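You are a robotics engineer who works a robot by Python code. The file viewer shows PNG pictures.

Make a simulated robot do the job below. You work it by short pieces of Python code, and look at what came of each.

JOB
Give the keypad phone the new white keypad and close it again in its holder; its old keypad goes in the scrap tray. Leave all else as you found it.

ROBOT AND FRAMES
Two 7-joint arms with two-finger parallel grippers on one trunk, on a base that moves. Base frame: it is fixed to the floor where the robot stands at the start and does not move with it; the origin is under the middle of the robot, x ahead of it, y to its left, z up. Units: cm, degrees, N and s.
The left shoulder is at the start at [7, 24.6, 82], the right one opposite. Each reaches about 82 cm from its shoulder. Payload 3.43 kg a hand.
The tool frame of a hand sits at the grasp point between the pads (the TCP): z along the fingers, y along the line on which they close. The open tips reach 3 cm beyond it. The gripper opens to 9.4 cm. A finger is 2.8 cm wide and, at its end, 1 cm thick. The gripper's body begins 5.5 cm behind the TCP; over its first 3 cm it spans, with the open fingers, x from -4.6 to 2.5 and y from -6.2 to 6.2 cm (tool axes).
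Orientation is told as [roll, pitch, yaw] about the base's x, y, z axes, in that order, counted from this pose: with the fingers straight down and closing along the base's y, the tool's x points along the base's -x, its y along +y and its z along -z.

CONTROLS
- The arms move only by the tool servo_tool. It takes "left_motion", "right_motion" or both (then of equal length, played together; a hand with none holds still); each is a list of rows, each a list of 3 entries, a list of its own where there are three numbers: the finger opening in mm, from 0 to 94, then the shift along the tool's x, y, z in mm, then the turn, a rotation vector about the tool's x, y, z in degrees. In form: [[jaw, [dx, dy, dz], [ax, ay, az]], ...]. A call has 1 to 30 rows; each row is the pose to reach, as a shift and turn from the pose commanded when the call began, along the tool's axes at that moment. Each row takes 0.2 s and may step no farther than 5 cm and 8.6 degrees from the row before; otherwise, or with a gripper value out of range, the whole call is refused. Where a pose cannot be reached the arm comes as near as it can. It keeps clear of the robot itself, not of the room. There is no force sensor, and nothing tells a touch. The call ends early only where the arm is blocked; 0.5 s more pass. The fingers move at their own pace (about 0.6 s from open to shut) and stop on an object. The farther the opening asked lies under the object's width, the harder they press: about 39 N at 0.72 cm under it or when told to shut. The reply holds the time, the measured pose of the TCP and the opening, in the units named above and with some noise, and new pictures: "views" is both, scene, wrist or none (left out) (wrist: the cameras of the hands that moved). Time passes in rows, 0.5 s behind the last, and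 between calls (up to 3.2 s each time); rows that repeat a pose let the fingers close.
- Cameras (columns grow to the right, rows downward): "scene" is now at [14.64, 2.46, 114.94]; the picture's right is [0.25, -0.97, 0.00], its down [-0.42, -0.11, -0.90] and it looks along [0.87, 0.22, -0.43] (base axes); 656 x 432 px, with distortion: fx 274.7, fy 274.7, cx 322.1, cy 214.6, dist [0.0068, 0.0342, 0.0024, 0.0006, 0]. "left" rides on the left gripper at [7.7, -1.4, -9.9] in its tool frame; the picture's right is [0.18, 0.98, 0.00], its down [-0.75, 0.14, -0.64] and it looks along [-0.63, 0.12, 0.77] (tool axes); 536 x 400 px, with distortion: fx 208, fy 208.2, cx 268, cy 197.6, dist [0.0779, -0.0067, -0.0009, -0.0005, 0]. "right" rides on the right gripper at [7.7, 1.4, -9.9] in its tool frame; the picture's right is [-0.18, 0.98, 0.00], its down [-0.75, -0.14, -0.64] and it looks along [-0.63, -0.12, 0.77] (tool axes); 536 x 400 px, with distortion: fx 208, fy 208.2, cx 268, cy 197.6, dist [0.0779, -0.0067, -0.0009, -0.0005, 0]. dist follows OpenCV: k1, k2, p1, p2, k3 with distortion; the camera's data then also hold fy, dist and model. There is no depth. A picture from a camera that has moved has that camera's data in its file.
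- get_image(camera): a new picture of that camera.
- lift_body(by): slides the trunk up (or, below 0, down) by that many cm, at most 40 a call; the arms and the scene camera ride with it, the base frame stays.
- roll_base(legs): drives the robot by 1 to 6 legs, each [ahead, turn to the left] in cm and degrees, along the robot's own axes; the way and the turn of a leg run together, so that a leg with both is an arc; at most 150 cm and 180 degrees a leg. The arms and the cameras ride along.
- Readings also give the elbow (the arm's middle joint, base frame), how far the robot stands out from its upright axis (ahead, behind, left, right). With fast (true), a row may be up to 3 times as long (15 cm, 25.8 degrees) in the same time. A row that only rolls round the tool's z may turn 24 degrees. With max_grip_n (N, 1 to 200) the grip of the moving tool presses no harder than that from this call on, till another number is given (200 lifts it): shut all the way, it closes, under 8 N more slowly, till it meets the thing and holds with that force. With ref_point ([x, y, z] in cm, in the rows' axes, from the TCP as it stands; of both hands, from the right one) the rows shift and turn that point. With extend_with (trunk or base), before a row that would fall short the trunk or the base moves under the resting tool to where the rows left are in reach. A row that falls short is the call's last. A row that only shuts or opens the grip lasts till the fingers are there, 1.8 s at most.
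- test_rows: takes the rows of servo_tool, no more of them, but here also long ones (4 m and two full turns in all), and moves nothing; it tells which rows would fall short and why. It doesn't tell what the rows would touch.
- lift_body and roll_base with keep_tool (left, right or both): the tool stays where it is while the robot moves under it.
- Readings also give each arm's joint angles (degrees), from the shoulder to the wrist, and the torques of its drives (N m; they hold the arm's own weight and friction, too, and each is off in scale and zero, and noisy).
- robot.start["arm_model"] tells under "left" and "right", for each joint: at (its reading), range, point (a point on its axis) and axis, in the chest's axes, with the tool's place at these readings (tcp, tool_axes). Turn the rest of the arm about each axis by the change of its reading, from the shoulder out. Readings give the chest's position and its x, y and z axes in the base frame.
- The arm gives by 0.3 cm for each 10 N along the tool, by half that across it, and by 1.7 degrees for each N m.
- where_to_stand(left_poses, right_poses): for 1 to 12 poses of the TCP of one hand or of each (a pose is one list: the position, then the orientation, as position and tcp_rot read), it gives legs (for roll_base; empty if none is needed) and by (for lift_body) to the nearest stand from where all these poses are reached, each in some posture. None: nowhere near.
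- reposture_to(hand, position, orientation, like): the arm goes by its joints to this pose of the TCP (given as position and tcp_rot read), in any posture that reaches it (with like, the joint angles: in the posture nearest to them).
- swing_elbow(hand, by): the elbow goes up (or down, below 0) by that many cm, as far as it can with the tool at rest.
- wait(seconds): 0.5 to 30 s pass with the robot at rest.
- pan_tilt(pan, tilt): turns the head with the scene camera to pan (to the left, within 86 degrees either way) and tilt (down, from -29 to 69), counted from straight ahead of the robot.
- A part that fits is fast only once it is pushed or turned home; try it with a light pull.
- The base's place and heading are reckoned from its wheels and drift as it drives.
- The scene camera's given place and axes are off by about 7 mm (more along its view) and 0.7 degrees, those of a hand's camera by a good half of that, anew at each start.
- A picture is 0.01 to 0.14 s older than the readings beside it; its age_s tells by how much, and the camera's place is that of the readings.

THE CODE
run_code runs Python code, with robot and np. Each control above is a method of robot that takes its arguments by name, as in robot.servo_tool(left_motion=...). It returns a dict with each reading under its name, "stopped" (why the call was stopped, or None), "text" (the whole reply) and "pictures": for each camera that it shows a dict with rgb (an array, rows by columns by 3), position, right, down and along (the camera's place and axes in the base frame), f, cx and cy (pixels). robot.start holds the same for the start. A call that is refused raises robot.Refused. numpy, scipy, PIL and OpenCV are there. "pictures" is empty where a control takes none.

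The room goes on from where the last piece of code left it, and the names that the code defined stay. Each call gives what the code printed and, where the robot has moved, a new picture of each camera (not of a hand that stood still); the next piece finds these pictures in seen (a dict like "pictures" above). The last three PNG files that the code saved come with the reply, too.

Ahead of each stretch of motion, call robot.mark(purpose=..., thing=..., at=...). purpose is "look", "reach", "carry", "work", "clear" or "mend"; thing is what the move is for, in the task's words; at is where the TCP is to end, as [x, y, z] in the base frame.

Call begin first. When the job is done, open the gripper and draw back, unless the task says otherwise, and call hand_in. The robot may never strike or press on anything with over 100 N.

Request:
begin()

```text
The code runs in /workdir/runs/start0.
t: 0.0
left_position: [45.51, 34.76, 101.58]
left_tcp_rot: [0.0, 0.1, 0.1]
left_opening: 9.38
left_joint angles: [169.0, -1.9, -21.1, 66.9, 52.8, -129.9, 27.9]
left_joint torques: [11.52, -2.38, -0.71, -7.85, -0.05, -0.06, 0.04]
left_elbow: [15.21, 24.96, 110.11]
right_position: [35.26, -6.24, 102.55]
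right_tcp_rot: [-0.1, 0.0, 0.0]
right_opening: 9.38
right_joint angles: [169.6, 14.1, 54.1, 79.2, 32.0, -133.5, 98.1]
right_joint torques: [10.62, 2.78, 3.62, -7.69, -0.03, 0.01, -0.04]
right_elbow: [13.96, -29.48, 109.75]
trunk travel left (down, up): [-40.0, 44.0]
robot x, y, heading: [-0.13, 0.08, 0.0]
stands out: [51.1, 27.2, 41.0, 37.2]
chest position: [-0.04, 0.04, 82.01]
chest axes: [[1.0, 0.0, -0.0001], [0.0, 1.0, -0.0001], [0.0001, 0.0001, 1.0]]
head pan, tilt: [14.3, 25.8]
at 0 s; pictures: scene, right, left
```

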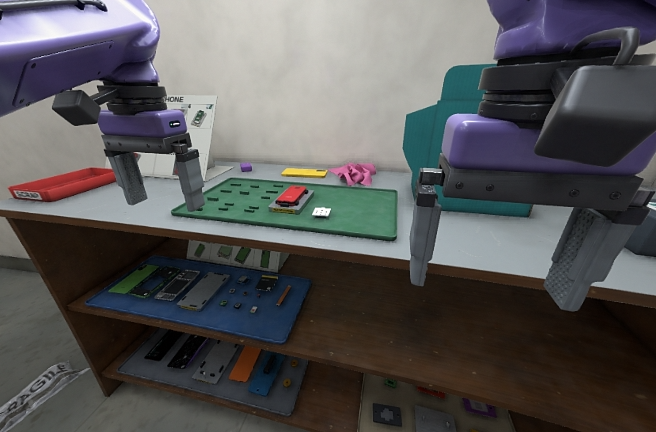

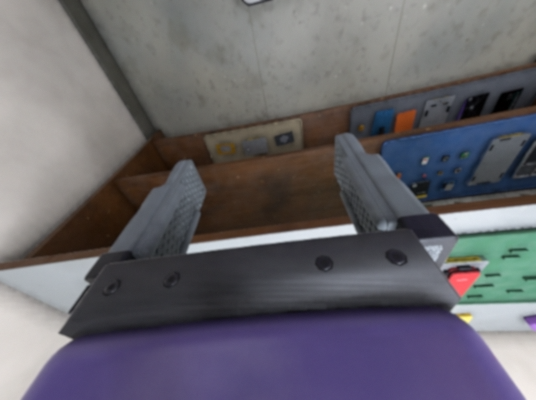

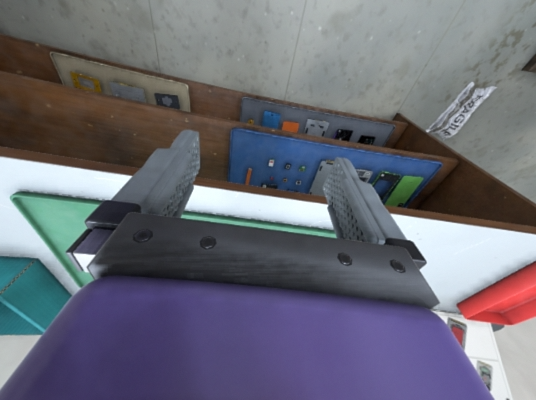

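```python
import cv2, os, json
from PIL import Image
print(os.getcwd())
print(robot.start.keys())
for k,v in robot.start.items():
    if k not in ('pictures','text'): print(k, v)
P=robot.start['pictures']
for k,v in P.items():
    print(k,{a:b for a,b in v.items() if a!='rgb'})
def crop(p,x0,y0,x1,y1,s,name):
    im=p['rgb'] if isinstance(p,dict) else p
    c=im[y0:y1,x0:x1]
    c=cv2.resize(c,None,fx=s,fy=s,interpolation=cv2.INTER_CUBIC)
    Image.fromarray(c).save(name)
crop(P['scene'],160,150,420,260,5,'a.png')
crop(P['scene'],0,80,260,240,4,'b.png')
```

```text
/workdir/runs/start0
dict_keys(['stopped', 'text', 't', 'left_position', 'left_tcp_rot', 'left_opening', 'left_joint angles', 'left_joint torques', 'left_elbow', 'right_position', 'right_tcp_rot', 'right_opening', 'right_joint angles', 'right_joint torques', 'right_elbow', 'trunk travel left (down, up)', 'robot x, y, heading', 'stands out', 'chest position', 'chest axes', 'head pan, tilt', 'pictures', 'arm_model'])
stopped None
t 0.0
left_position [45.51, 34.76, 101.58]
left_tcp_rot [0.0, 0.1, 0.1]
left_opening 9.38
left_joint angles [169.0, -1.9, -21.1, 66.9, 52.8, -129.9, 27.9]
left_joint torques [11.52, -2.38, -0.71, -7.85, -0.05, -0.06, 0.04]
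left_elbow [15.21, 24.96, 110.11]
right_position [35.26, -6.24, 102.55]
right_tcp_rot [-0.1, 0.0, 0.0]
right_opening 9.38
right_joint angles [169.6, 14.1, 54.1, 79.2, 32.0, -133.5, 98.1]
right_joint torques [10.62, 2.78, 3.62, -7.69, -0.03, 0.01, -0.04]
right_elbow [13.96, -29.48, 109.75]
trunk travel left (down, up) [-40.0, 44.0]
robot x, y, heading [-0.13, 0.08, 0.0]
stands out [51.1, 27.2, 41.0, 37.2]
chest position [-0.04, 0.04, 82.01]
chest axes [[1.0, 0.0, -0.0001], [0.0, 1.0, -0.0001], [0.0001, 0.0001, 1.0]]
head pan, tilt [14.3, 25.8]
arm_model {'left': {'at': [169.0, -1.92, -21.07, 66.92, 52.8, -129.88, 27.9], 'range': [[-66.0, 170.0], [-23.0, 147.0], [-147.0, 147.0], [2.0, 144.0], [-164.0, 164.0], [-164.0, 164.0], [-172.0, 172.0]], 'point': [[6.99, 17.7, 0.01], [6.99, 24.62, 0.01], [8.65, 24.33, 8.53], [15.23, 24.72, 27.92], [24.53, 27.61, 33.27], [45.44, 34.83, 38.54], [45.45, 34.83, 33.04]], 'axis': [[0.0, -1.0, -0.0001], [-0.9816, 0.0, 0.1908], [-0.1906, 0.0335, -0.9811], [-0.347, 0.9326, 0.0993], [-0.9195, -0.3175, -0.2317], [-0.4055, -0.7654, 0.4997], [-0.0011, -0.0001, 1.0]], 'slides': [False, False, False, False, False, False, False], 'tcp': [45.46, 34.83, 19.54], 'tool_axes': [[-1.0, -0.0003, -0.0011], [-0.0003, 1.0, 0.0001], [0.0011, 0.0001, -1.0]]}, 'right': {'at': [169.6, 14.15, 54.1, 79.18, 31.98, -133.48, 98.09], 'range': [[-66.0, 170.0], [-23.0, 147.0], [-147.0, 147.0], [2.0, 144.0], [-164.0, 164.0], [-164.0, 164.0], [-172.0, 172.0]], 'point': [[6.99, -17.71, 0.01], [6.99, -24.63, 0.01], [8.51, -26.76, 8.29], [13.87, -29.38, 27.88], [20.83, -22.77, 33.47], [35.26, -6.26, 39.53], [35.26, -6.26, 34.03]], 'axis': [[0.0, -1.0, -0.0001], [0.9836, 0.0, -0.1804], [0.1749, -0.2445, 0.9537], [-0.7709, 0.5686, 0.2872], [0.6344, 0.7256, 0.2664], [0.8574, 0.1231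, -0.4996], [0.0006, 0.0003, -1.0]], 'slides': [False, False, False, False, False, False, False], 'tcp': [35.27, -6.26, 20.53], 'tool_axes': [[-1.0, -0.0012, -0.0006], [-0.0012, 1.0, 0.0003], [0.0006, 0.0003, -1.0]]}}
scene {'position': array([ 14.64,   2.46, 114.94]), 'right': array([ 0.247, -0.969,  0.   ]), 'down': array([-0.4211, -0.1074, -0.9006]), 'along': array([ 0.8727,  0.2225, -0.4346]), 'f': 274.7, 'cx': 322.1, 'cy': 214.6, 'fy': 274.7, 'dist': array([0.0068, 0.0342, 0.0024, 0.0006, 0.    ]), 'model': 'radial', 'age_s': 0.04}
right {'position': array([ 27.62,  -4.9 , 112.35]), 'right': array([ 1.840e-01,  9.829e-01, -5.000e-04]), 'down': array([ 0.7548, -0.141 ,  0.6406]), 'along': array([ 0.6296, -0.1182, -0.7679]), 'f': 208.0, 'cx': 268.0, 'cy': 197.6, 'fy': 208.2, 'dist': array([ 0.0779, -0.0067, -0.0009, -0.0005,  0.    ]), 'model': 'radial', 'age_s': 0.038}
left {'position': array([ 37.92,  33.42, 111.58]), 'right': array([-1.837e-01,  9.830e-01, -2.000e-04]), 'down': array([0.7529, 0.1408, 0.6429]), 'along': array([ 0.6321,  0.1179, -0.766 ]), 'f': 208.0, 'cx': 268.0, 'cy': 197.6, 'fy': 208.2, 'dist': array([ 0.0779, -0.0067, -0.0009, -0.0005,  0.    ]), 'model': 'radial', 'age_s': 0.041}
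at 0 s; pictures: a.png, b.png
```

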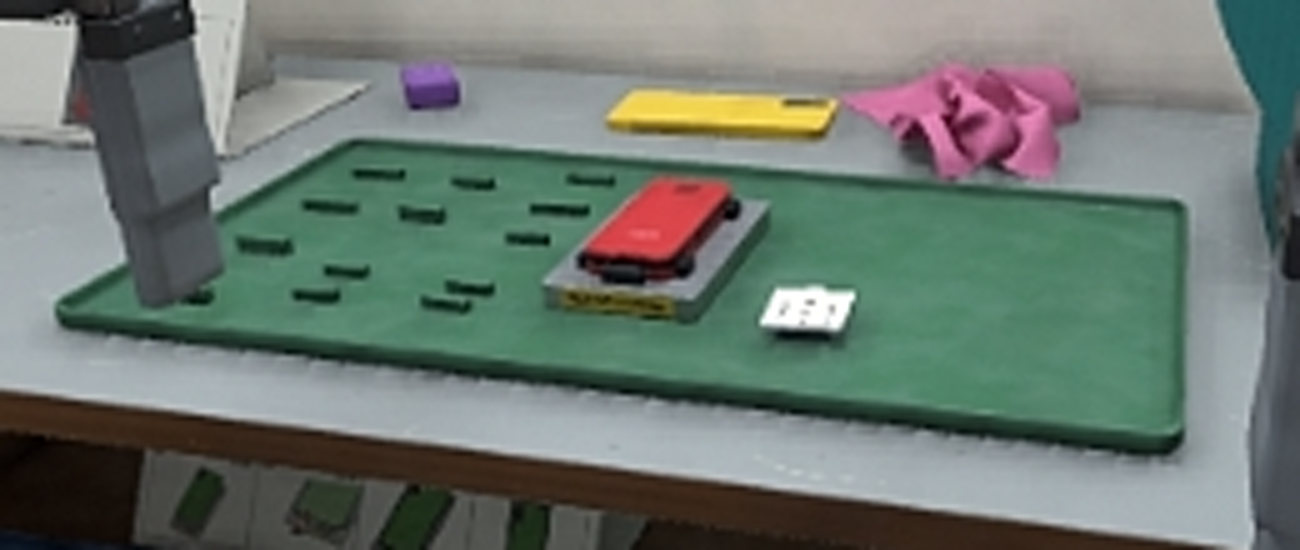

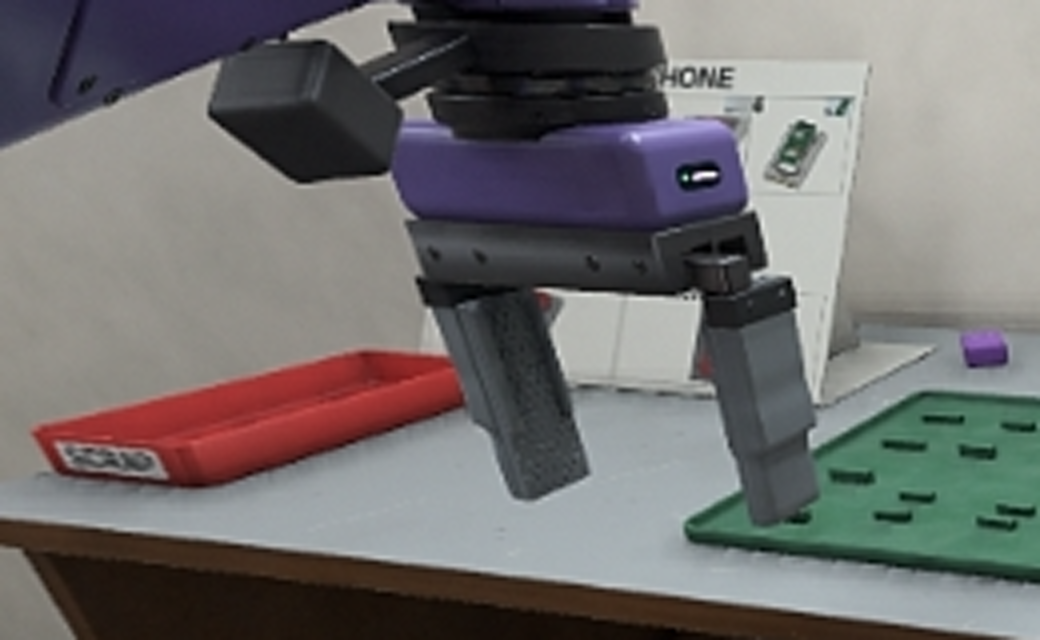

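```python
from scipy.spatial.transform import Rotation as Rot
def Kof(p): return np.array([[p['f'],0,p['cx']],[0,p.get('fy',p['f']),p['cy']],[0,0,1.]])
def ray(p,u,v):
    n=cv2.undistortPointsIter(np.array([[[u,v]]],float),Kof(p),np.array(p['dist'],float),None,None,(3,100,1e-9))[0,0]
    d=np.array(p['right'])*n[0]+np.array(p['down'])*n[1]+np.array(p['along'])
    return np.array(p['position'],float),d/np.linalg.norm(d)
def onz(p,u,v,z):
    o,d=ray(p,u,v); return o+d*(z-o[2])/d[2]
def proj(p,X):
    X=np.atleast_2d(np.array(X,float))-np.array(p['position'])
    C=np.stack([X@p['right'],X@p['down'],X@p['along']],1)
    uv,_=cv2.projectPoints(C,np.zeros(3),np.zeros(3),Kof(p),np.array(p['dist'],float))
    return uv[:,0]
def tri(obs):
    A=np.zeros((3,3));b=np.zeros(3);rs=[]
    for p,u,v in obs:
        o,d=ray(p,u,v);M=np.eye(3)-np.outer(d,d);A+=M;b+=M@o;rs.append((o,M))
    X=np.linalg.solve(A,b)
    return X,[float(np.linalg.norm(M@(X-o))) for o,M in rs]
np.set_printoptions(precision=2,suppress=True)
def crop(p,x0,y0,x1,y1,s,name,grid=True,step=None):
    im=p['rgb'] if isinstance(p,dict) else p
    c=np.ascontiguousarray(im[y0:y1,x0:x1])
    c=cv2.resize(c,None,fx=s,fy=s,interpolation=cv2.INTER_CUBIC)
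    if grid:
        st=step or (10 if s>=5 else 20)
        for x in range((x0//st+1)*st,x1,st):
            X=int((x-x0+.5)*s); cv2.line(c,(X,0),(X,8),(255,255,0),1); cv2.putText(c,str(x),(X-12,20),0,0.38,(255,255,0),1)
        for y in range((y0//st+1)*st,y1,st):
            Y=int((y-y0+.5)*s); cv2.line(c,(0,Y),(8,Y),(255,255,0),1); cv2.putText(c,str(y),(10,Y+4),0,0.38,(255,255,0),1)
    Image.fromarray(c).save(name)
S0,L0,R0=P['scene'],P['left'],P['right']
print(tri([(S0,396,238),(L0,12,195)]))
crop(R0,420,220,536,340,8,'a.png')
crop(L0,400,250,536,400,6,'b.png')
crop(S0,255,175,345,230,12,'c.png')
```

```text
(array([66.08, -0.17, 85.65]), [0.1738260085870098, 0.1738260085869969])
at 0 s; pictures: a.png, b.png, c.png
```

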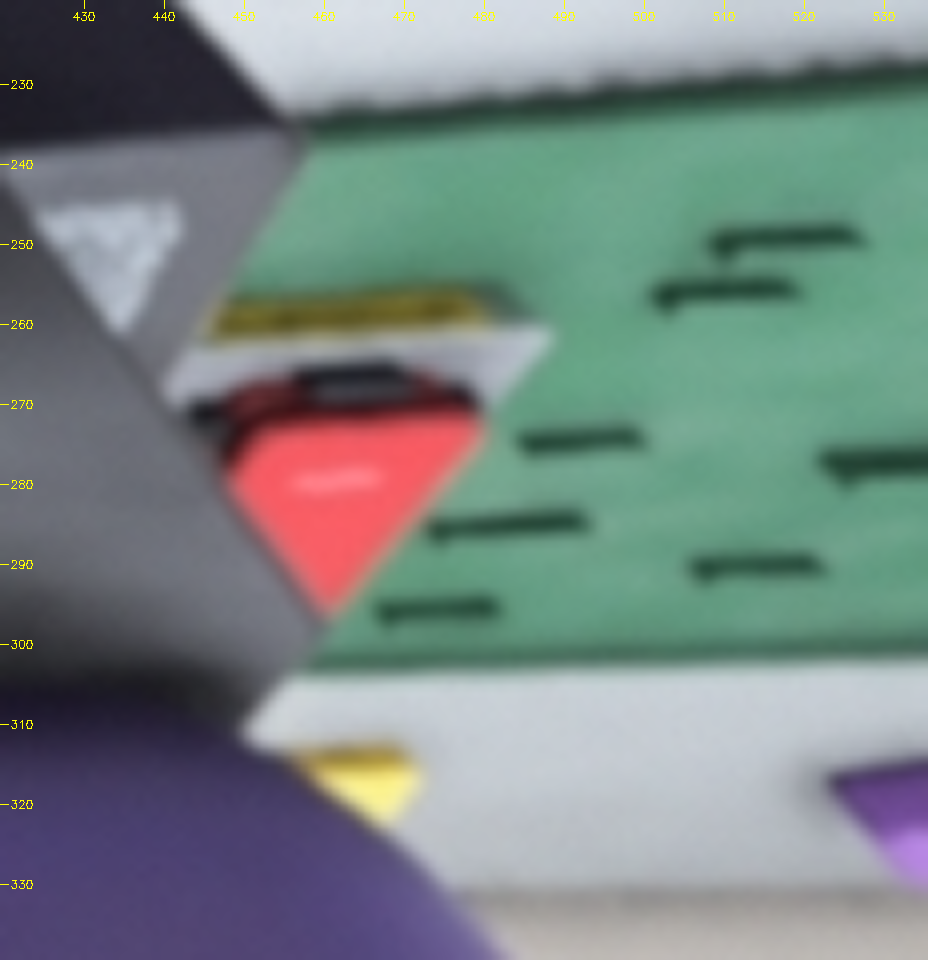

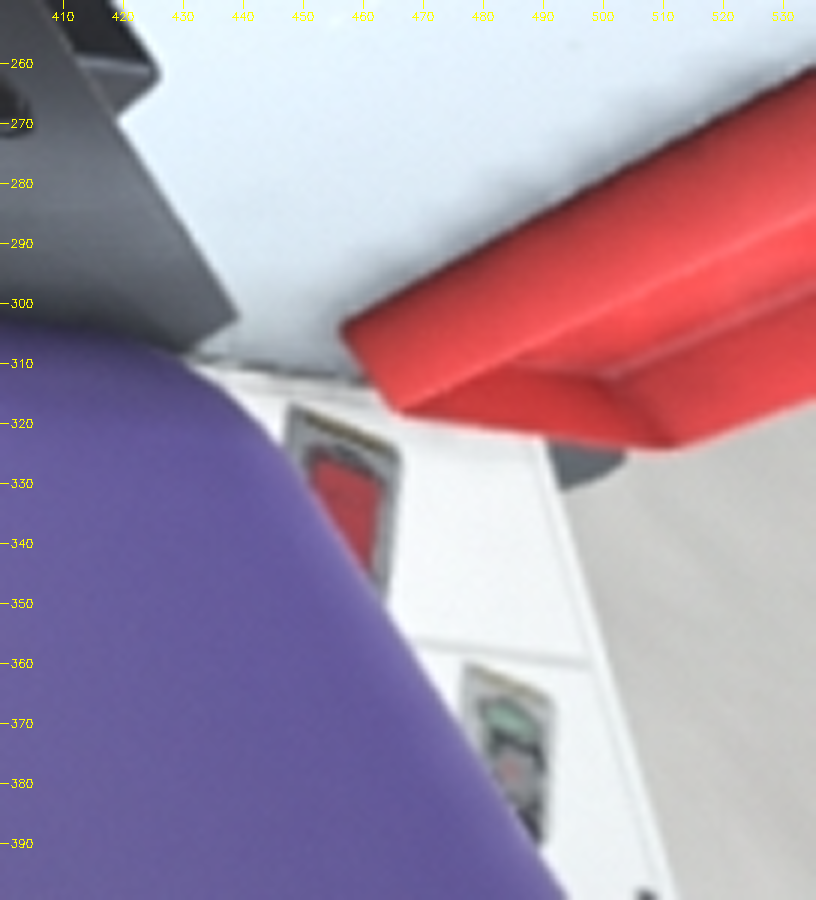

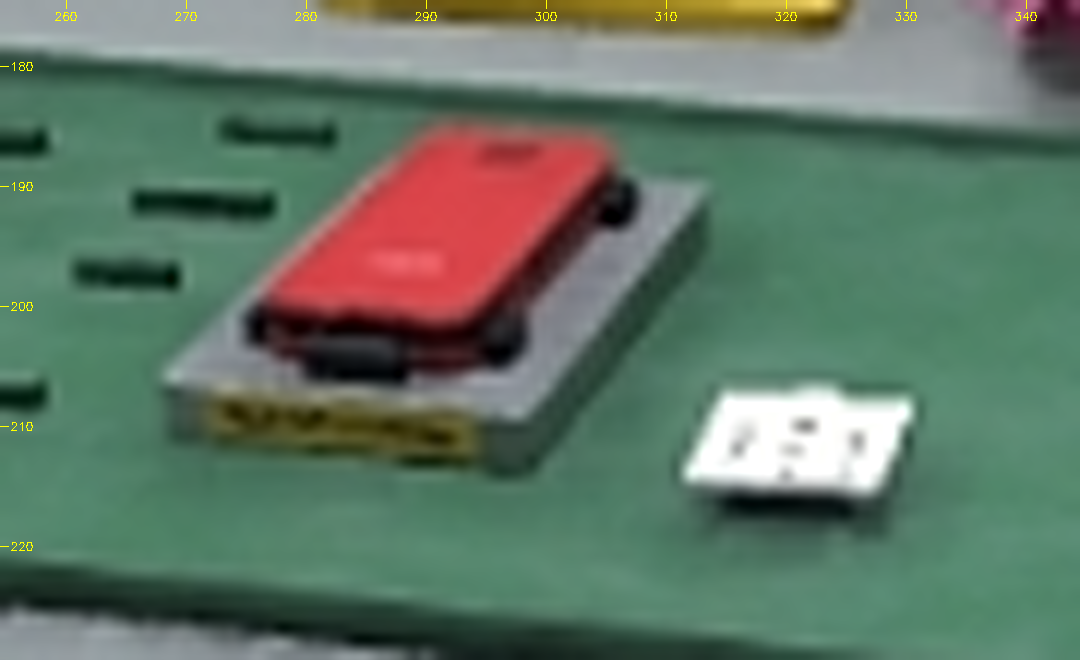

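```python
print('holder FL top',tri([(S0,268,206),(R0,488.5,261)]))
print('cube',tri([(S0,246,167),(R0,535,322)]))
Z=85
for n,(u,v,z) in dict(matFL=(172,213,85.5),matFR=(396,238,85.5),matBR=(397,191,85.5),matBL=(231,178,85.5),
  hFL=(268,206,87),hFR=(298,209,87),hBR=(313.5,190,87),kp=(321,211,86.5),trayF1=(9,187,88),trayF2=(45,193,88),trayB=(91,168,88),
  cardR=(205,181,85),cardL=(110,175,85),edge1=(0,210,85),edge2=(300,247,85),edge3=(520,282,85),wall=(300,165,85),teal=(420,210,85),teal2=(530,216,85)).items():
    print(n,onz(S0,u,v,z))
print(robot.start['text'])
```

```text
holder FL top (array([74.5 , 32.24, 85.73]), [0.14618840700085242, 0.14618840700085367])
cube (array([112.93,  59.56,  83.67]), [0.08804889555911297, 0.08804889555911193])
matFL [65.52 54.   85.5 ]
matFR [66.68 -0.24 85.5 ]
matBR [95.12 -0.2  85.5 ]
matBL [93.96 54.73 85.5 ]
hFL [72.21 31.12 87.  ]
hFR [72.34 23.25 87.  ]
hBR [85.91 23.18 87.  ]
kp [73.65 17.78 86.5 ]
trayF1 [ 64.95 102.16  88.  ]
trayF2 [63.82 89.35 88.  ]
trayB [ 84.96 101.34  88.  ]
cardR [90.29 62.32 85.  ]
cardL [87.69 98.1  85.  ]
edge1 [58.12 95.5  85.  ]
edge2 [59.12 18.39 85.  ]
edge3 [ 58.19 -20.07  85.  ]
wall [116.97  37.7   85.  ]
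teal [83.74 -6.13 85.  ]
teal2 [ 86.78 -31.72  85.  ]
t: 0.0
left_position: [45.51, 34.76, 101.58]
left_tcp_rot: [0.0, 0.1, 0.1]
left_opening: 9.38
left_joint angles: [169.0, -1.9, -21.1, 66.9, 52.8, -129.9, 27.9]
left_joint torques: [11.52, -2.38, -0.71, -7.85, -0.05, -0.06, 0.04]
left_elbow: [15.21, 24.96, 110.11]
right_position: [35.26, -6.24, 102.55]
right_tcp_rot: [-0.1, 0.0, 0.0]
right_opening: 9.38
right_joint angles: [169.6, 14.1, 54.1, 79.2, 32.0, -133.5, 98.1]
right_joint torques: [10.62, 2.78, 3.62, -7.69, -0.03, 0.01, -0.04]
right_elbow: [13.96, -29.48, 109.75]
trunk travel left (down, up): [-40.0, 44.0]
robot x, y, heading: [-0.13, 0.08, 0.0]
stands out: [51.1, 27.2, 41.0, 37.2]
chest position: [-0.04, 0.04, 82.01]
chest axes: [[1.0, 0.0, -0.0001], [0.0, 1.0, -0.0001], [0.0001, 0.0001, 1.0]]
head pan, tilt: [14.3, 25.8]
at 0 s; pictures: none, as the robot has not moved
```

```python
for z in (0,10,20,30,40): print(z,onz(R0,258,4,z))
crop(R0,200,0,320,60,8,'a.png')
# shelf front edges and the floor
print('side panel foot',onz(S0,106,396,0),onz(L0,398,114,0), tri([(S0,106,396),(L0,398,114)]))
print(robot.where_to_stand(left_poses=[[[79,27.5,88],[0,0,0]],[[74,18,87],[0,0,0]],[[75,95,92],[0,0,0]],[[88,48,87],[0,0,0]]]))
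print(robot.where_to_stand(left_poses=[[[79,27.5,88],[0,0,0]],[[75,95,92],[0,0,0]],[[88,48,87],[0,0,0]]],right_poses=[[[79,27.5,88],[0,0,0]],[[74,18,87],[0,0,0]]]))
```

```text
0 [24.1  -8.16  0.  ]
10 [24.41 -7.87 10.  ]
20 [24.73 -7.58 20.  ]
30 [25.04 -7.29 30.  ]
40 [25.35 -7.   40.  ]
side panel foot [ 62.7  104.07   0.  ] [ 63.28 105.52   0.  ] (array([ 64.5 , 108.37,  -4.66]), [0.21960748670991373, 0.21960748670992372])
Traceback (most recent call last):
  File "code4", line 6, in <module>
    print(robot.where_to_stand(left_poses=[[[79,27.5,88],[0,0,0]],[[74,18,87],[0,0,0]],[[75,95,92],[0,0,0]],[[88,48,87],[0,0,0]]]))
          ~~~~~~~~~~~~~~~~~~~~^^^^^^^^^^^^^^^^^^^^^^^^^^^^^^^^^^^^^^^^^^^^^^^^^^^^^^^^^^^^^^^^^^^^^^^^^^^^^^^^^^^^^^^^^^^^^^^^^^^^
Refused: a pose must be a list of 6 entries
at 0 s; pictures: a.png
```

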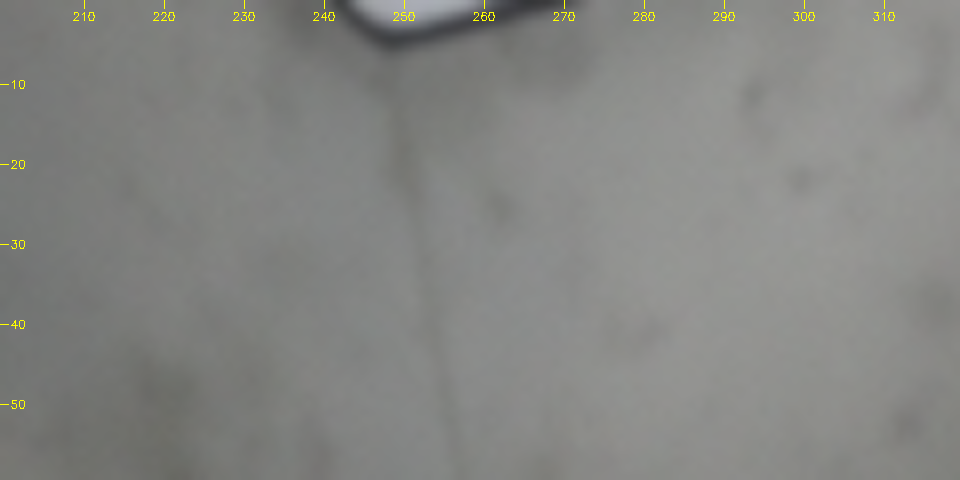

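```python
print(onz(R0,248,6,25),onz(R0,272,0,25))
r=robot.where_to_stand(left_poses=[[79,27.5,88,0,0,0],[74,18,87,0,0,0],[75,95,92,0,0,0],[88,48,87,0,0,0]]);print(r['text'])
r=robot.where_to_stand(left_poses=[[79,27.5,88,0,0,0],[75,95,92,0,0,0],[88,48,87,0,0,0]],right_poses=[[79,27.5,88,0,0,0],[74,18,87,0,0,0]]);print(r['text'])
```

```text
[ 24.75 -10.48  25.  ] [24.85 -3.19 25.  ]
legs: [[0.0, 51.3], [48.02, 0.0], [0.0, -66.3]]
by: 20.0
legs: [[0.0, 51.3], [48.02, 0.0], [0.0, -66.3]]
by: 20.0
at 0 s; pictures: scene
```

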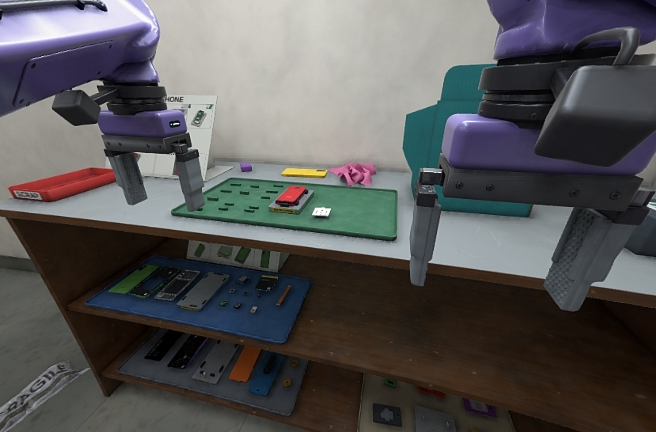

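```python
robot.mark(purpose="reach",thing="keypad phone in its holder",at=[61,22,102.5])
r=robot.roll_base(legs=[[0,47],[38,0],[0,-47]])
print(r['text'])
S1=r['pictures']['scene']
crop(S1,150,150,656,432,2.5,'a.png')
```

```text
t: 6.8
left_position: [72.5, 62.46, 101.52]
left_tcp_rot: [0.0, 0.0, -0.4]
left_opening: 9.38
left_joint angles: [168.9, -1.8, -21.0, 66.8, 52.8, -130.0, 28.0]
left_joint torques: [12.03, -1.71, -1.07, -7.58, -0.08, 0.0, 0.0]
left_elbow: [42.2, 52.59, 109.84]
right_position: [61.89, 21.37, 102.4]
right_tcp_rot: [0.1, 0.1, -0.3]
right_opening: 9.38
right_joint angles: [169.6, 14.1, 54.0, 79.2, 31.9, -133.3, 98.0]
right_joint torques: [11.84, 4.12, 3.64, -7.4, 0.05, 0.0, 0.01]
right_elbow: [40.23, -1.56, 110.28]
trunk travel left (down, up): [-40.0, 44.0]
robot x, y, heading: [26.69, 27.96, -0.5]
stands out: [51.1, 27.2, 41.1, 37.1]
chest position: [26.64, 27.9, 82.0]
chest axes: [[1.0, -0.0072, -0.0002], [0.0072, 1.0, -0.0003], [0.0002, 0.0003, 1.0]]
head pan, tilt: [14.3, 25.8]
at 7 s; pictures: scene, right, left, a.png
```

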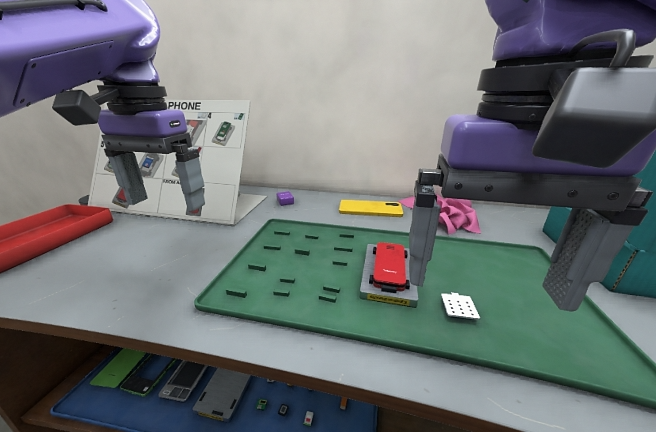

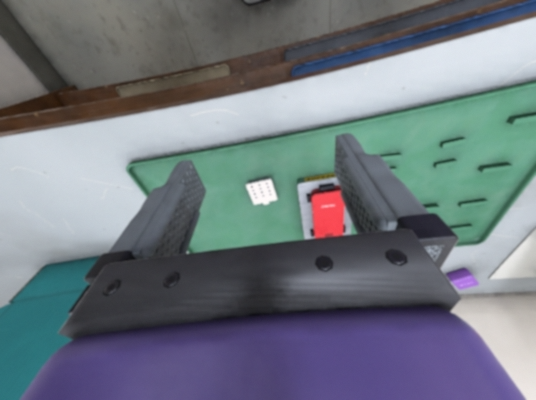

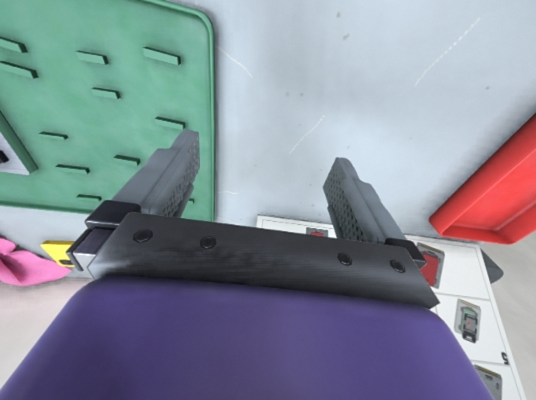

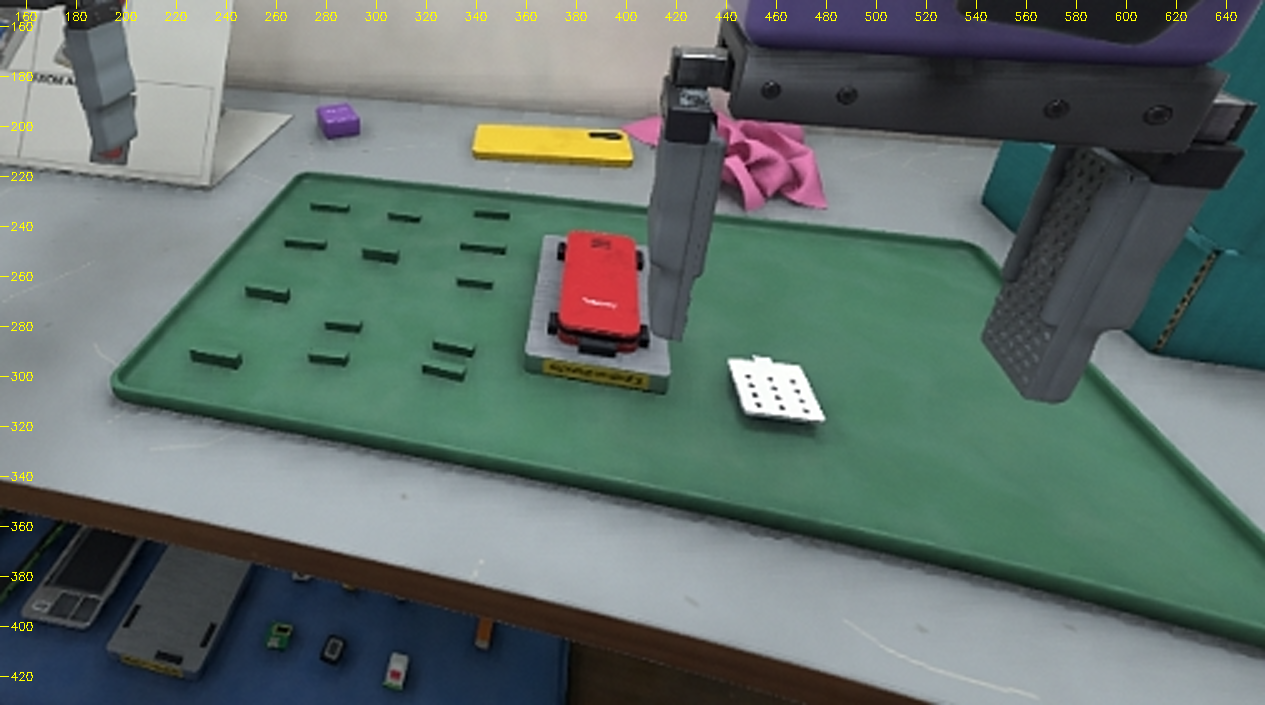

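```python
def shot(cam,n=6):
    ps=[robot.get_image(camera=cam)['pictures'][cam] for _ in range(n)]
    p=dict(ps[-1]); p['rgb']=np.mean([q['rgb'].astype(float) for q in ps],0).round().astype(np.uint8)
    for k in ('position','right','down','along'): p[k]=np.mean([q[k] for q in ps],0)
    return p
S1=shot('scene');R1=shot('right');L1=shot('left')
crop(S1,350,230,490,330,9,'a.png')
crop(S1,80,90,260,230,7,'b.png')
crop(R1,235,165,365,245,9,'c.png')
```

```text
at 7 s; pictures: a.png, b.png, c.png
```

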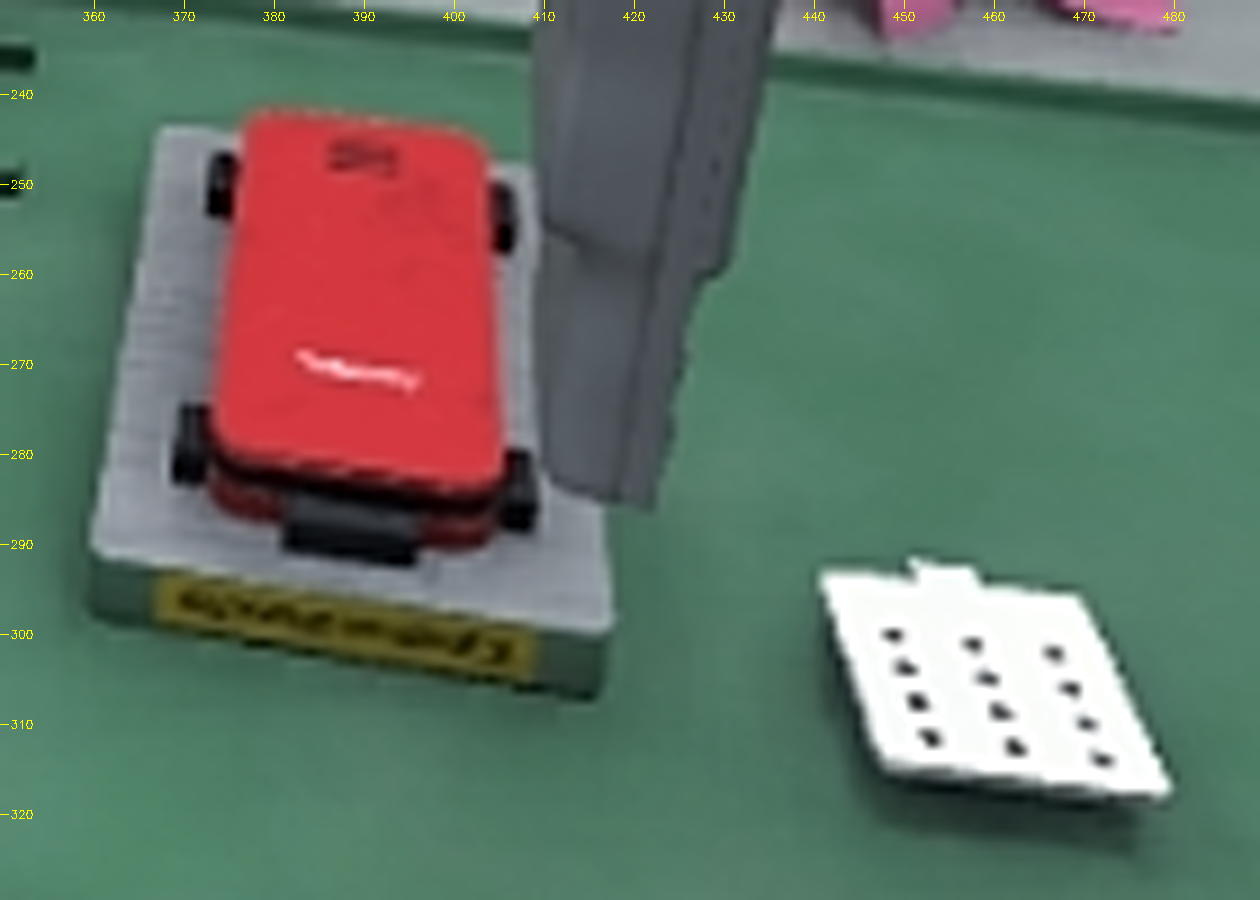

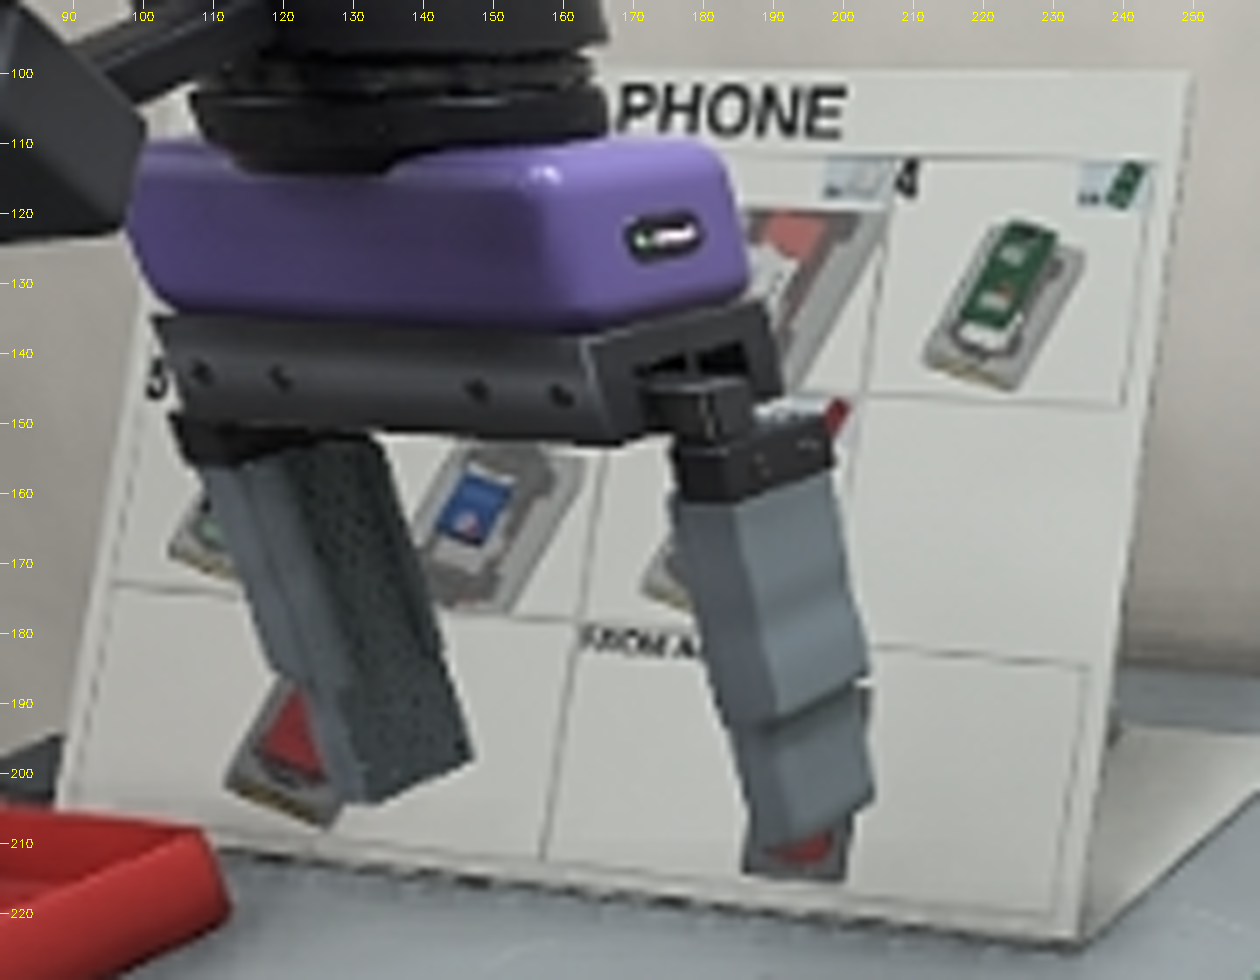

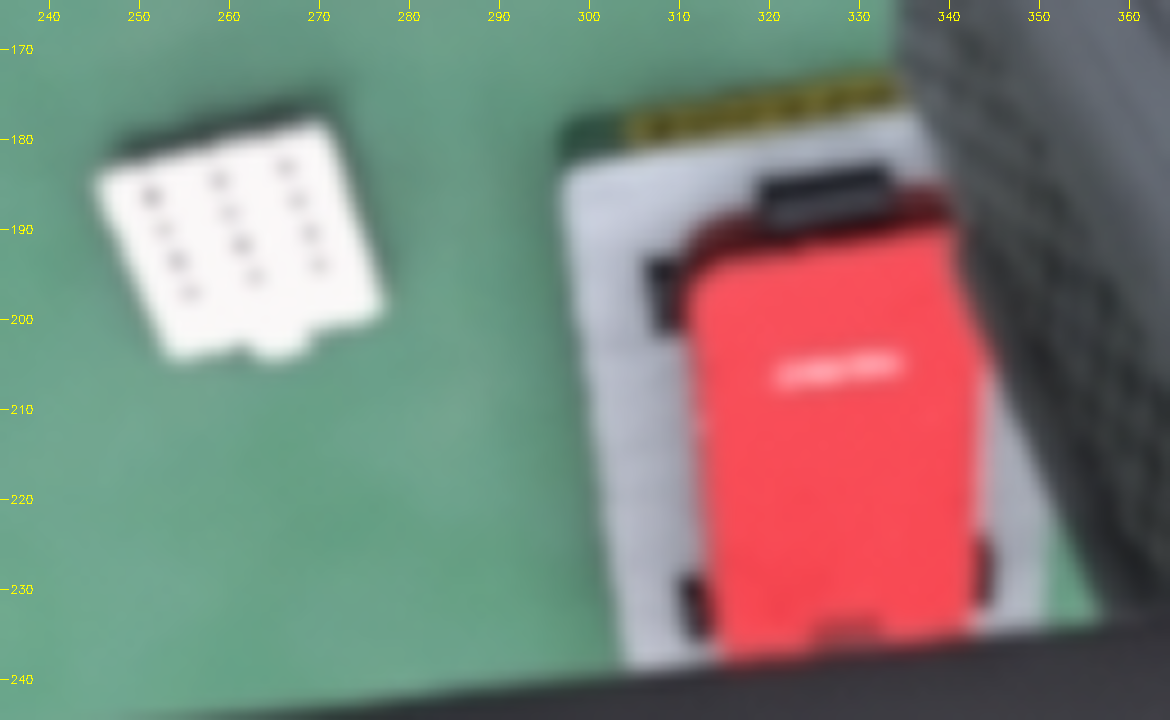

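```python
print('card BR',tri([(S1,234,224),(L1,257.5,216)]))
print('card TR',tri([(S1,250,100),(S0,217,95)]))
print('card BL',tri([(S1,85,208),(L1,478,243)]))
print('holder FR top',tri([(S1,417.5,299.5),(R1,297,183.5)]))
print('holder FR bot',tri([(S1,416,307),(R1,297,177.5)]))
for a,b in [((448,314.5),(270.5,178)),((479.5,317.5),(245,184)),((440.5,293),(277.5,199.5)),((469.5,295.8),(253.5,205))]:
    print('kp',tri([(S1,*a),(R1,*b)]))
print('logo',tri([(S1,389.5,270.5),(R1,327.5,205.5)]))
print('spk',tri([(S1,390,247),(R1,328.5,234.5)]))
RD=np.diag([-1.,1,-1])
def Rm(rpy): return Rot.from_euler('xyz',rpy,degrees=True).as_matrix()@RD
def rpy(R): return Rot.from_matrix(R@RD).as_euler('xyz',degrees=True)
last=r
print(robot.get_image(camera='left').keys())
for h in ('left','right'):
    p={'left':L1,'right':R1}[h]; R=Rm(r[h+'_tcp_rot'])
    print(h,R.T@(p['position']-r[h+'_position']),R.T@p['right'],R.T@p['down'],R.T@p['along'])
```

```text
card BR (array([91.36, 63.87, 85.04]), [0.1732536599277122, 0.17325365992770042])
card TR (array([111.72,  66.95, 110.66]), [0.07491782210917633, 0.074917822109184])
card BL (array([ 90.53, 105.46,  85.19]), [0.12070837174133855, 0.12070837174131843])
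holder FR top (array([73.79, 23.99, 86.76]), [0.3952013721534424, 0.3952013721534491])
holder FR bot (array([73.36, 24.1 , 85.76]), [0.36043603408467506, 0.3604360340846631])
kp (array([71.98, 20.21, 86.74]), [0.382912998391751, 0.3829129983917469])
kp (array([72.01, 16.42, 87.2 ]), [0.4754245069760467, 0.47542450697604527])
kp (array([76.85, 20.45, 86.15]), [0.3436088291113211, 0.34360882911130214])
kp (array([77.2 , 16.35, 86.25]), [0.41291716931226, 0.4129171693122517])
logo (array([78.32, 28.19, 87.72]), [0.314615778452287, 0.31461577845227945])
spk (array([85.9 , 28.29, 87.42]), [0.2844898162971836, 0.2844898162972014])
dict_keys(['stopped', 'text', 'taken', 'pictures'])
left [ 7.66 -1.44 -9.88] [ 0.18  0.98 -0.  ] [-0.75  0.14 -0.64] [-0.63  0.12  0.77]
right [ 7.61  1.48 -9.98] [-0.18  0.98  0.  ] [-0.75 -0.14 -0.64] [-0.63 -0.12  0.77]
at 7 s; pictures: none, as the robot has not moved
```

```python
def rect(p,z,x0,x1,y0,y1,s=30,name=None,step=None,grid=True):
    # top view: up = +x, left = +y
    xs=x1-(np.arange(int((x1-x0)*s))+.5)/s; ys=y1-(np.arange(int((y1-y0)*s))+.5)/s
    Y,X=np.meshgrid(ys,xs)
    W=np.stack([X.ravel(),Y.ravel(),np.full(X.size,z)],1)
    uv=projf(p,W).reshape(X.shape+(2,)).astype(np.float32)
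    im=cv2.remap(p['rgb'],uv[...,0],uv[...,1],cv2.INTER_CUBIC)
    if grid:
        st=step or (1 if s>=45 else 5)
        for x in np.arange(np.ceil(x0/st)*st,x1,st):
            Yp=int((x1-x)*s); cv2.line(im,(0,Yp),(10,Yp),(255,255,0),1); cv2.putText(im,'%g'%x,(12,Yp+4),0,0.4,(255,255,0),1)
        for y in np.arange(np.ceil(y0/st)*st,y1,st):
            Xp=int((y1-y)*s); cv2.line(im,(Xp,0),(Xp,10),(255,255,0),1); cv2.putText(im,'%g'%y,(Xp-8,22),0,0.4,(255,255,0),1)
    if name: Image.fromarray(im).save(name)
    return im
def projf(p,W):
    X=np.atleast_2d(np.array(W,float))-np.array(p['position'])
    z=np.maximum(X@p['along'],1e-3); a=(X@p['right'])/z; b=(X@p['down'])/z
    k1,k2,p1,p2,k3=p['dist']; r2=np.minimum(a*a+b*b,4.0); g=1+k1*r2+k2*r2**2+k3*r2**3
    ad=a*g+2*p1*a*b+p2*(r2+2*a*a); bd=b*g+p1*(r2+2*b*b)+2*p2*a*b
    return np.stack([p['f']*ad+p['cx'],p.get('fy',p['f'])*bd+p['cy']],1)
proj=projf
a=rect(L1,85.9,64,98,20,58,20);b=rect(S1,85.9,64,98,10,58,20)
Image.fromarray(a).save('a.png');Image.fromarray(b).save('b.png')

CMD={h:(np.array(last[h+'_position'],float),Rm(last[h+'_tcp_rot'])) for h in ('left','right')}
def rel(h,p,R,base=None):
    p0,R0_=base or CMD[h]
    return [float(x) for x in R0_.T@(np.array(p)-p0)*10],[float(x) for x in Rot.from_matrix(R0_.T@R).as_rotvec(degrees=True)]
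def test(h,poses):
    rows=[[94,*rel(h,p,Rm(o))] for p,o in poses]
    return robot.test_rows(**{h+'_motion':rows})['text']
print(test('left',[([88.5,83.4,114],[0,-50,0])]))
print(test('left',[([79,28,96],[0,0,0]),([79,28,88],[0,0,0]),([79,28,96],[0,0,0]),([88,48,96],[0,0,0]),([88,48,88],[0,0,0]),([75,18,88],[0,0,0])]))
print(test('right',[([79,28,96],[0,0,0]),([79,28,88],[0,0,0]),([79,28,96],[0,0,0]),([75,18,88],[0,0,0]),([80,38,88],[0,0,0])]))
```

```text
left hand would fall short: row 1 (row 1: the arm is stretched; short by 10.6 cm and 18.0 degrees; the last pose is in reach with the trunk moved by 20.0 cm; with extend_with the robot looks for a place from which the rows are in reach)
left hand would fall short: row 4 (row 4: joint 6 at its end (1 is at the shoulder); short by 3.2 cm and 1.0 degrees; the last pose is in reach with the trunk moved by 5.0 cm; with extend_with the robot looks for a place from which the rows are in reach)
right hand would fall short: row 5 (row 5: the arm would meet the robot's body; short by 2.8 cm and 0.0 degrees; the last pose is in reach with the trunk moved by 5.0 cm; with extend_with the robot looks for a place from which the rows are in reach)
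at 7 s; pictures: scene, a.png, b.png
```

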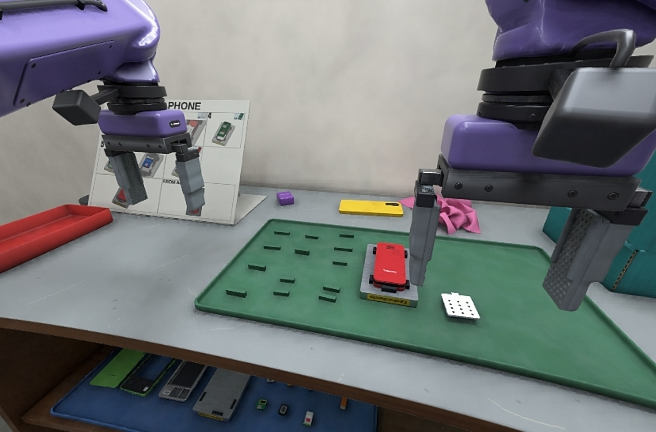

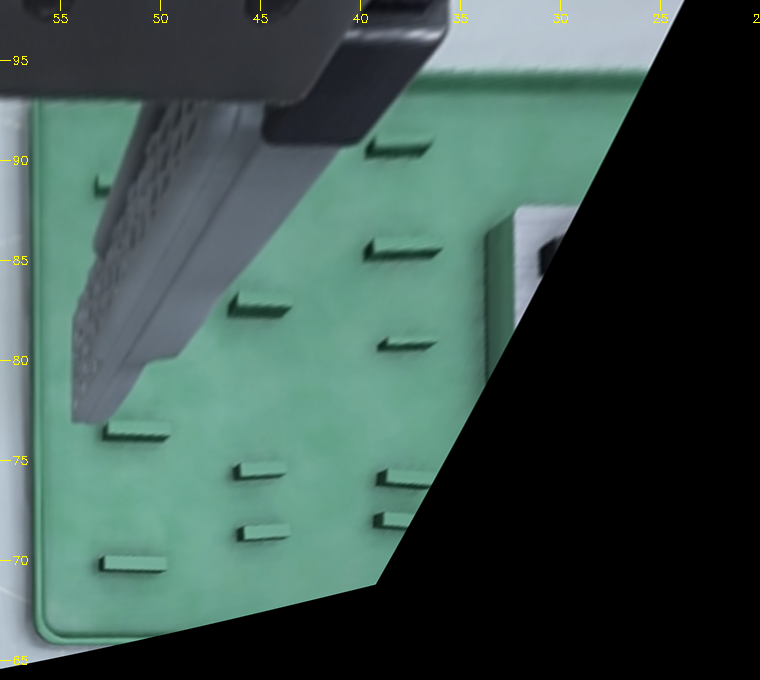

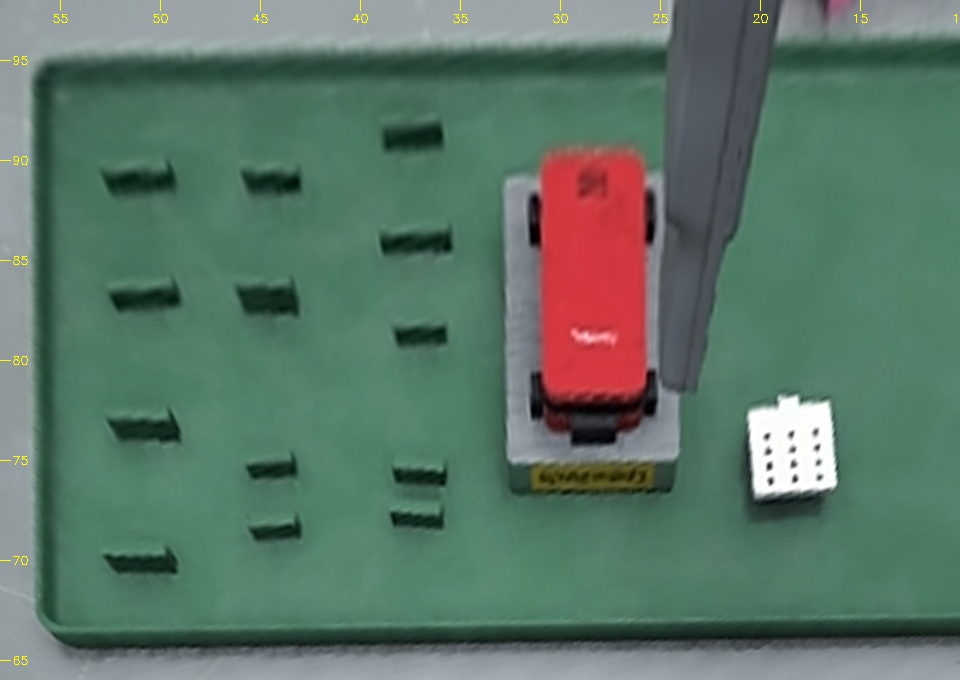

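```python
from scipy.optimize import least_squares
AM=robot.start['arm_model']
def fk(h,q,chest):
    m=AM[h]; R=np.eye(3); t=np.zeros(3); pts=[]
    for i in range(7):
        a=np.array(m['axis'][i]); p=np.array(m['point'][i])
        pts.append(R@p+t+chest)
        Ri=Rot.from_rotvec(a/np.linalg.norm(a)*np.radians(q[i]-m['at'][i])).as_matrix()
        t=t+R@(p-Ri@p); R=R@Ri
    return R@np.array(m['tcp'])+t+chest, R@np.array(m['tool_axes']).T, pts
def ik(h,p,R,chest,q0,w=0.002):
    rg=np.array(AM[h]['range'],float); lo,hi=rg[:,0]+1,rg[:,1]-1
    def f(q):
        a,B,_=fk(h,q,chest)
        return np.r_[a-p,20*Rot.from_matrix(B@R.T).as_rotvec(),w*(q-q0)]
    s=least_squares(f,np.clip(q0,lo+.1,hi-.1),bounds=(lo,hi))
    return s.x,np.linalg.norm(s.fun[:6])
ch=np.array(last['chest position'])
print(fk('left',last['left_joint angles'],ch)[0])
for dz in (8,14,20):
    print('dz',dz)
    for h,p,o in [('left',[88,81,110],[0,-58,12]),('left',[81,28,88],[0,0,0]),('left',[86,51,87],[0,0,0]),('left',[74,18,87],[0,0,0]),('left',[73,51,87],[0,0,0]),('left',[76,95,90],[0,0,0]),('right',[81,28,88],[0,0,0]),('right',[74,18,87],[0,0,0])]:
        q,e=ik(h,np.array(p,float),Rm(o),ch+[0,0,dz],np.array(last[h+'_joint angles']))
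        print(h,p,q.round(0),round(e,2),fk(h,q,ch+[0,0,dz])[2][3].round(0))
```

```text
[ 72.13  62.76 101.51]
dz 8
left [88, 81, 110] [162.   9. -35.  68.  47. -47. -26.] 0.0 [ 45.  59. 116.]
left [81, 28, 88] [148. -22.  14.  65.  38. -94.  50.] 0.0 [ 50.  41. 111.]
left [86, 51, 87] [142. -14. -17.  69.  50. -92.  17.] 0.0 [ 53.  46. 111.]
left [74, 18, 87] [149. -22.  36.  67.  24. -91.  69.] 0.0 [ 49.  40. 111.]
left [73, 51, 87] [168. -22. -12. 106.  48. -81.   5.] 0.0 [ 42.  42. 116.]
left [76, 95, 90] [ 122.   40.  -25.   11.   48. -128.    0.] 0.19 [53. 72. 99.]
right [81, 28, 88] [136.  -2.  46.  64.   1. -98.  72.] 0.0 [ 55.   7. 109.]
right [74, 18, 87] [146.  22.  48.  97. -13. -91.  76.] 0.0 [ 51.  -6. 112.]
dz 14
left [88, 81, 110] [164.  12. -30.  79.  42. -34. -34.] 0.0 [ 44.  60. 122.]
left [81, 28, 88] [145. -22.  16.  70.  32. -82.  46.] 0.0 [ 51.  41. 116.]
left [86, 51, 87] [139. -16. -17.  74.  49. -82.  11.] 0.0 [ 54.  45. 115.]
left [74, 18, 87] [145. -22.  37.  72.  17. -80.  67.] 0.0 [ 51.  40. 116.]
left [73, 51, 87] [163. -22. -11. 110.  47. -69.  -1.] 0.0 [ 44.  42. 121.]
left [76, 95, 90] [ 129.   36.  -31.   34.   37. -104.  -13.] 0.0 [ 53.  71. 108.]
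right [81, 28, 88] [132.  -2.  45.  70.  -6. -88.  70.] 0.0 [ 56.   6. 114.]
right [74, 18, 87] [141.  22.  46. 102. -22. -81.  75.] 0.0 [ 53.  -6. 116.]
dz 20
left [88, 81, 110] [167.  21. -23.  87.  25. -21. -33.] 0.0 [ 42.  64. 127.]
left [81, 28, 88] [140. -22.  17.  74.  26. -72.  44.] 0.0 [ 53.  41. 120.]
left [86, 51, 87] [134. -17. -18.  77.  48. -73.   6.] 0.0 [ 56.  45. 119.]
left [74, 18, 87] [138. -22.  37.  75.   8. -71.  67.] 0.0 [ 53.  40. 120.]
left [73, 51, 87] [156. -22. -10. 113.  48. -58.  -7.] 0.0 [ 47.  42. 126.]
left [76, 95, 90] [127.  36. -31.  42.  34. -92. -20.] 0.0 [ 53.  71. 113.]
right [81, 28, 88] [128.  -2.  42.  73. -12. -79.  68.] 0.0 [ 58.   6. 118.]
right [74, 18, 87] [136.  21.  44. 104. -30. -72.  74.] 0.0 [ 55.  -5. 120.]
at 7 s; pictures: none, as the robot has not moved
```

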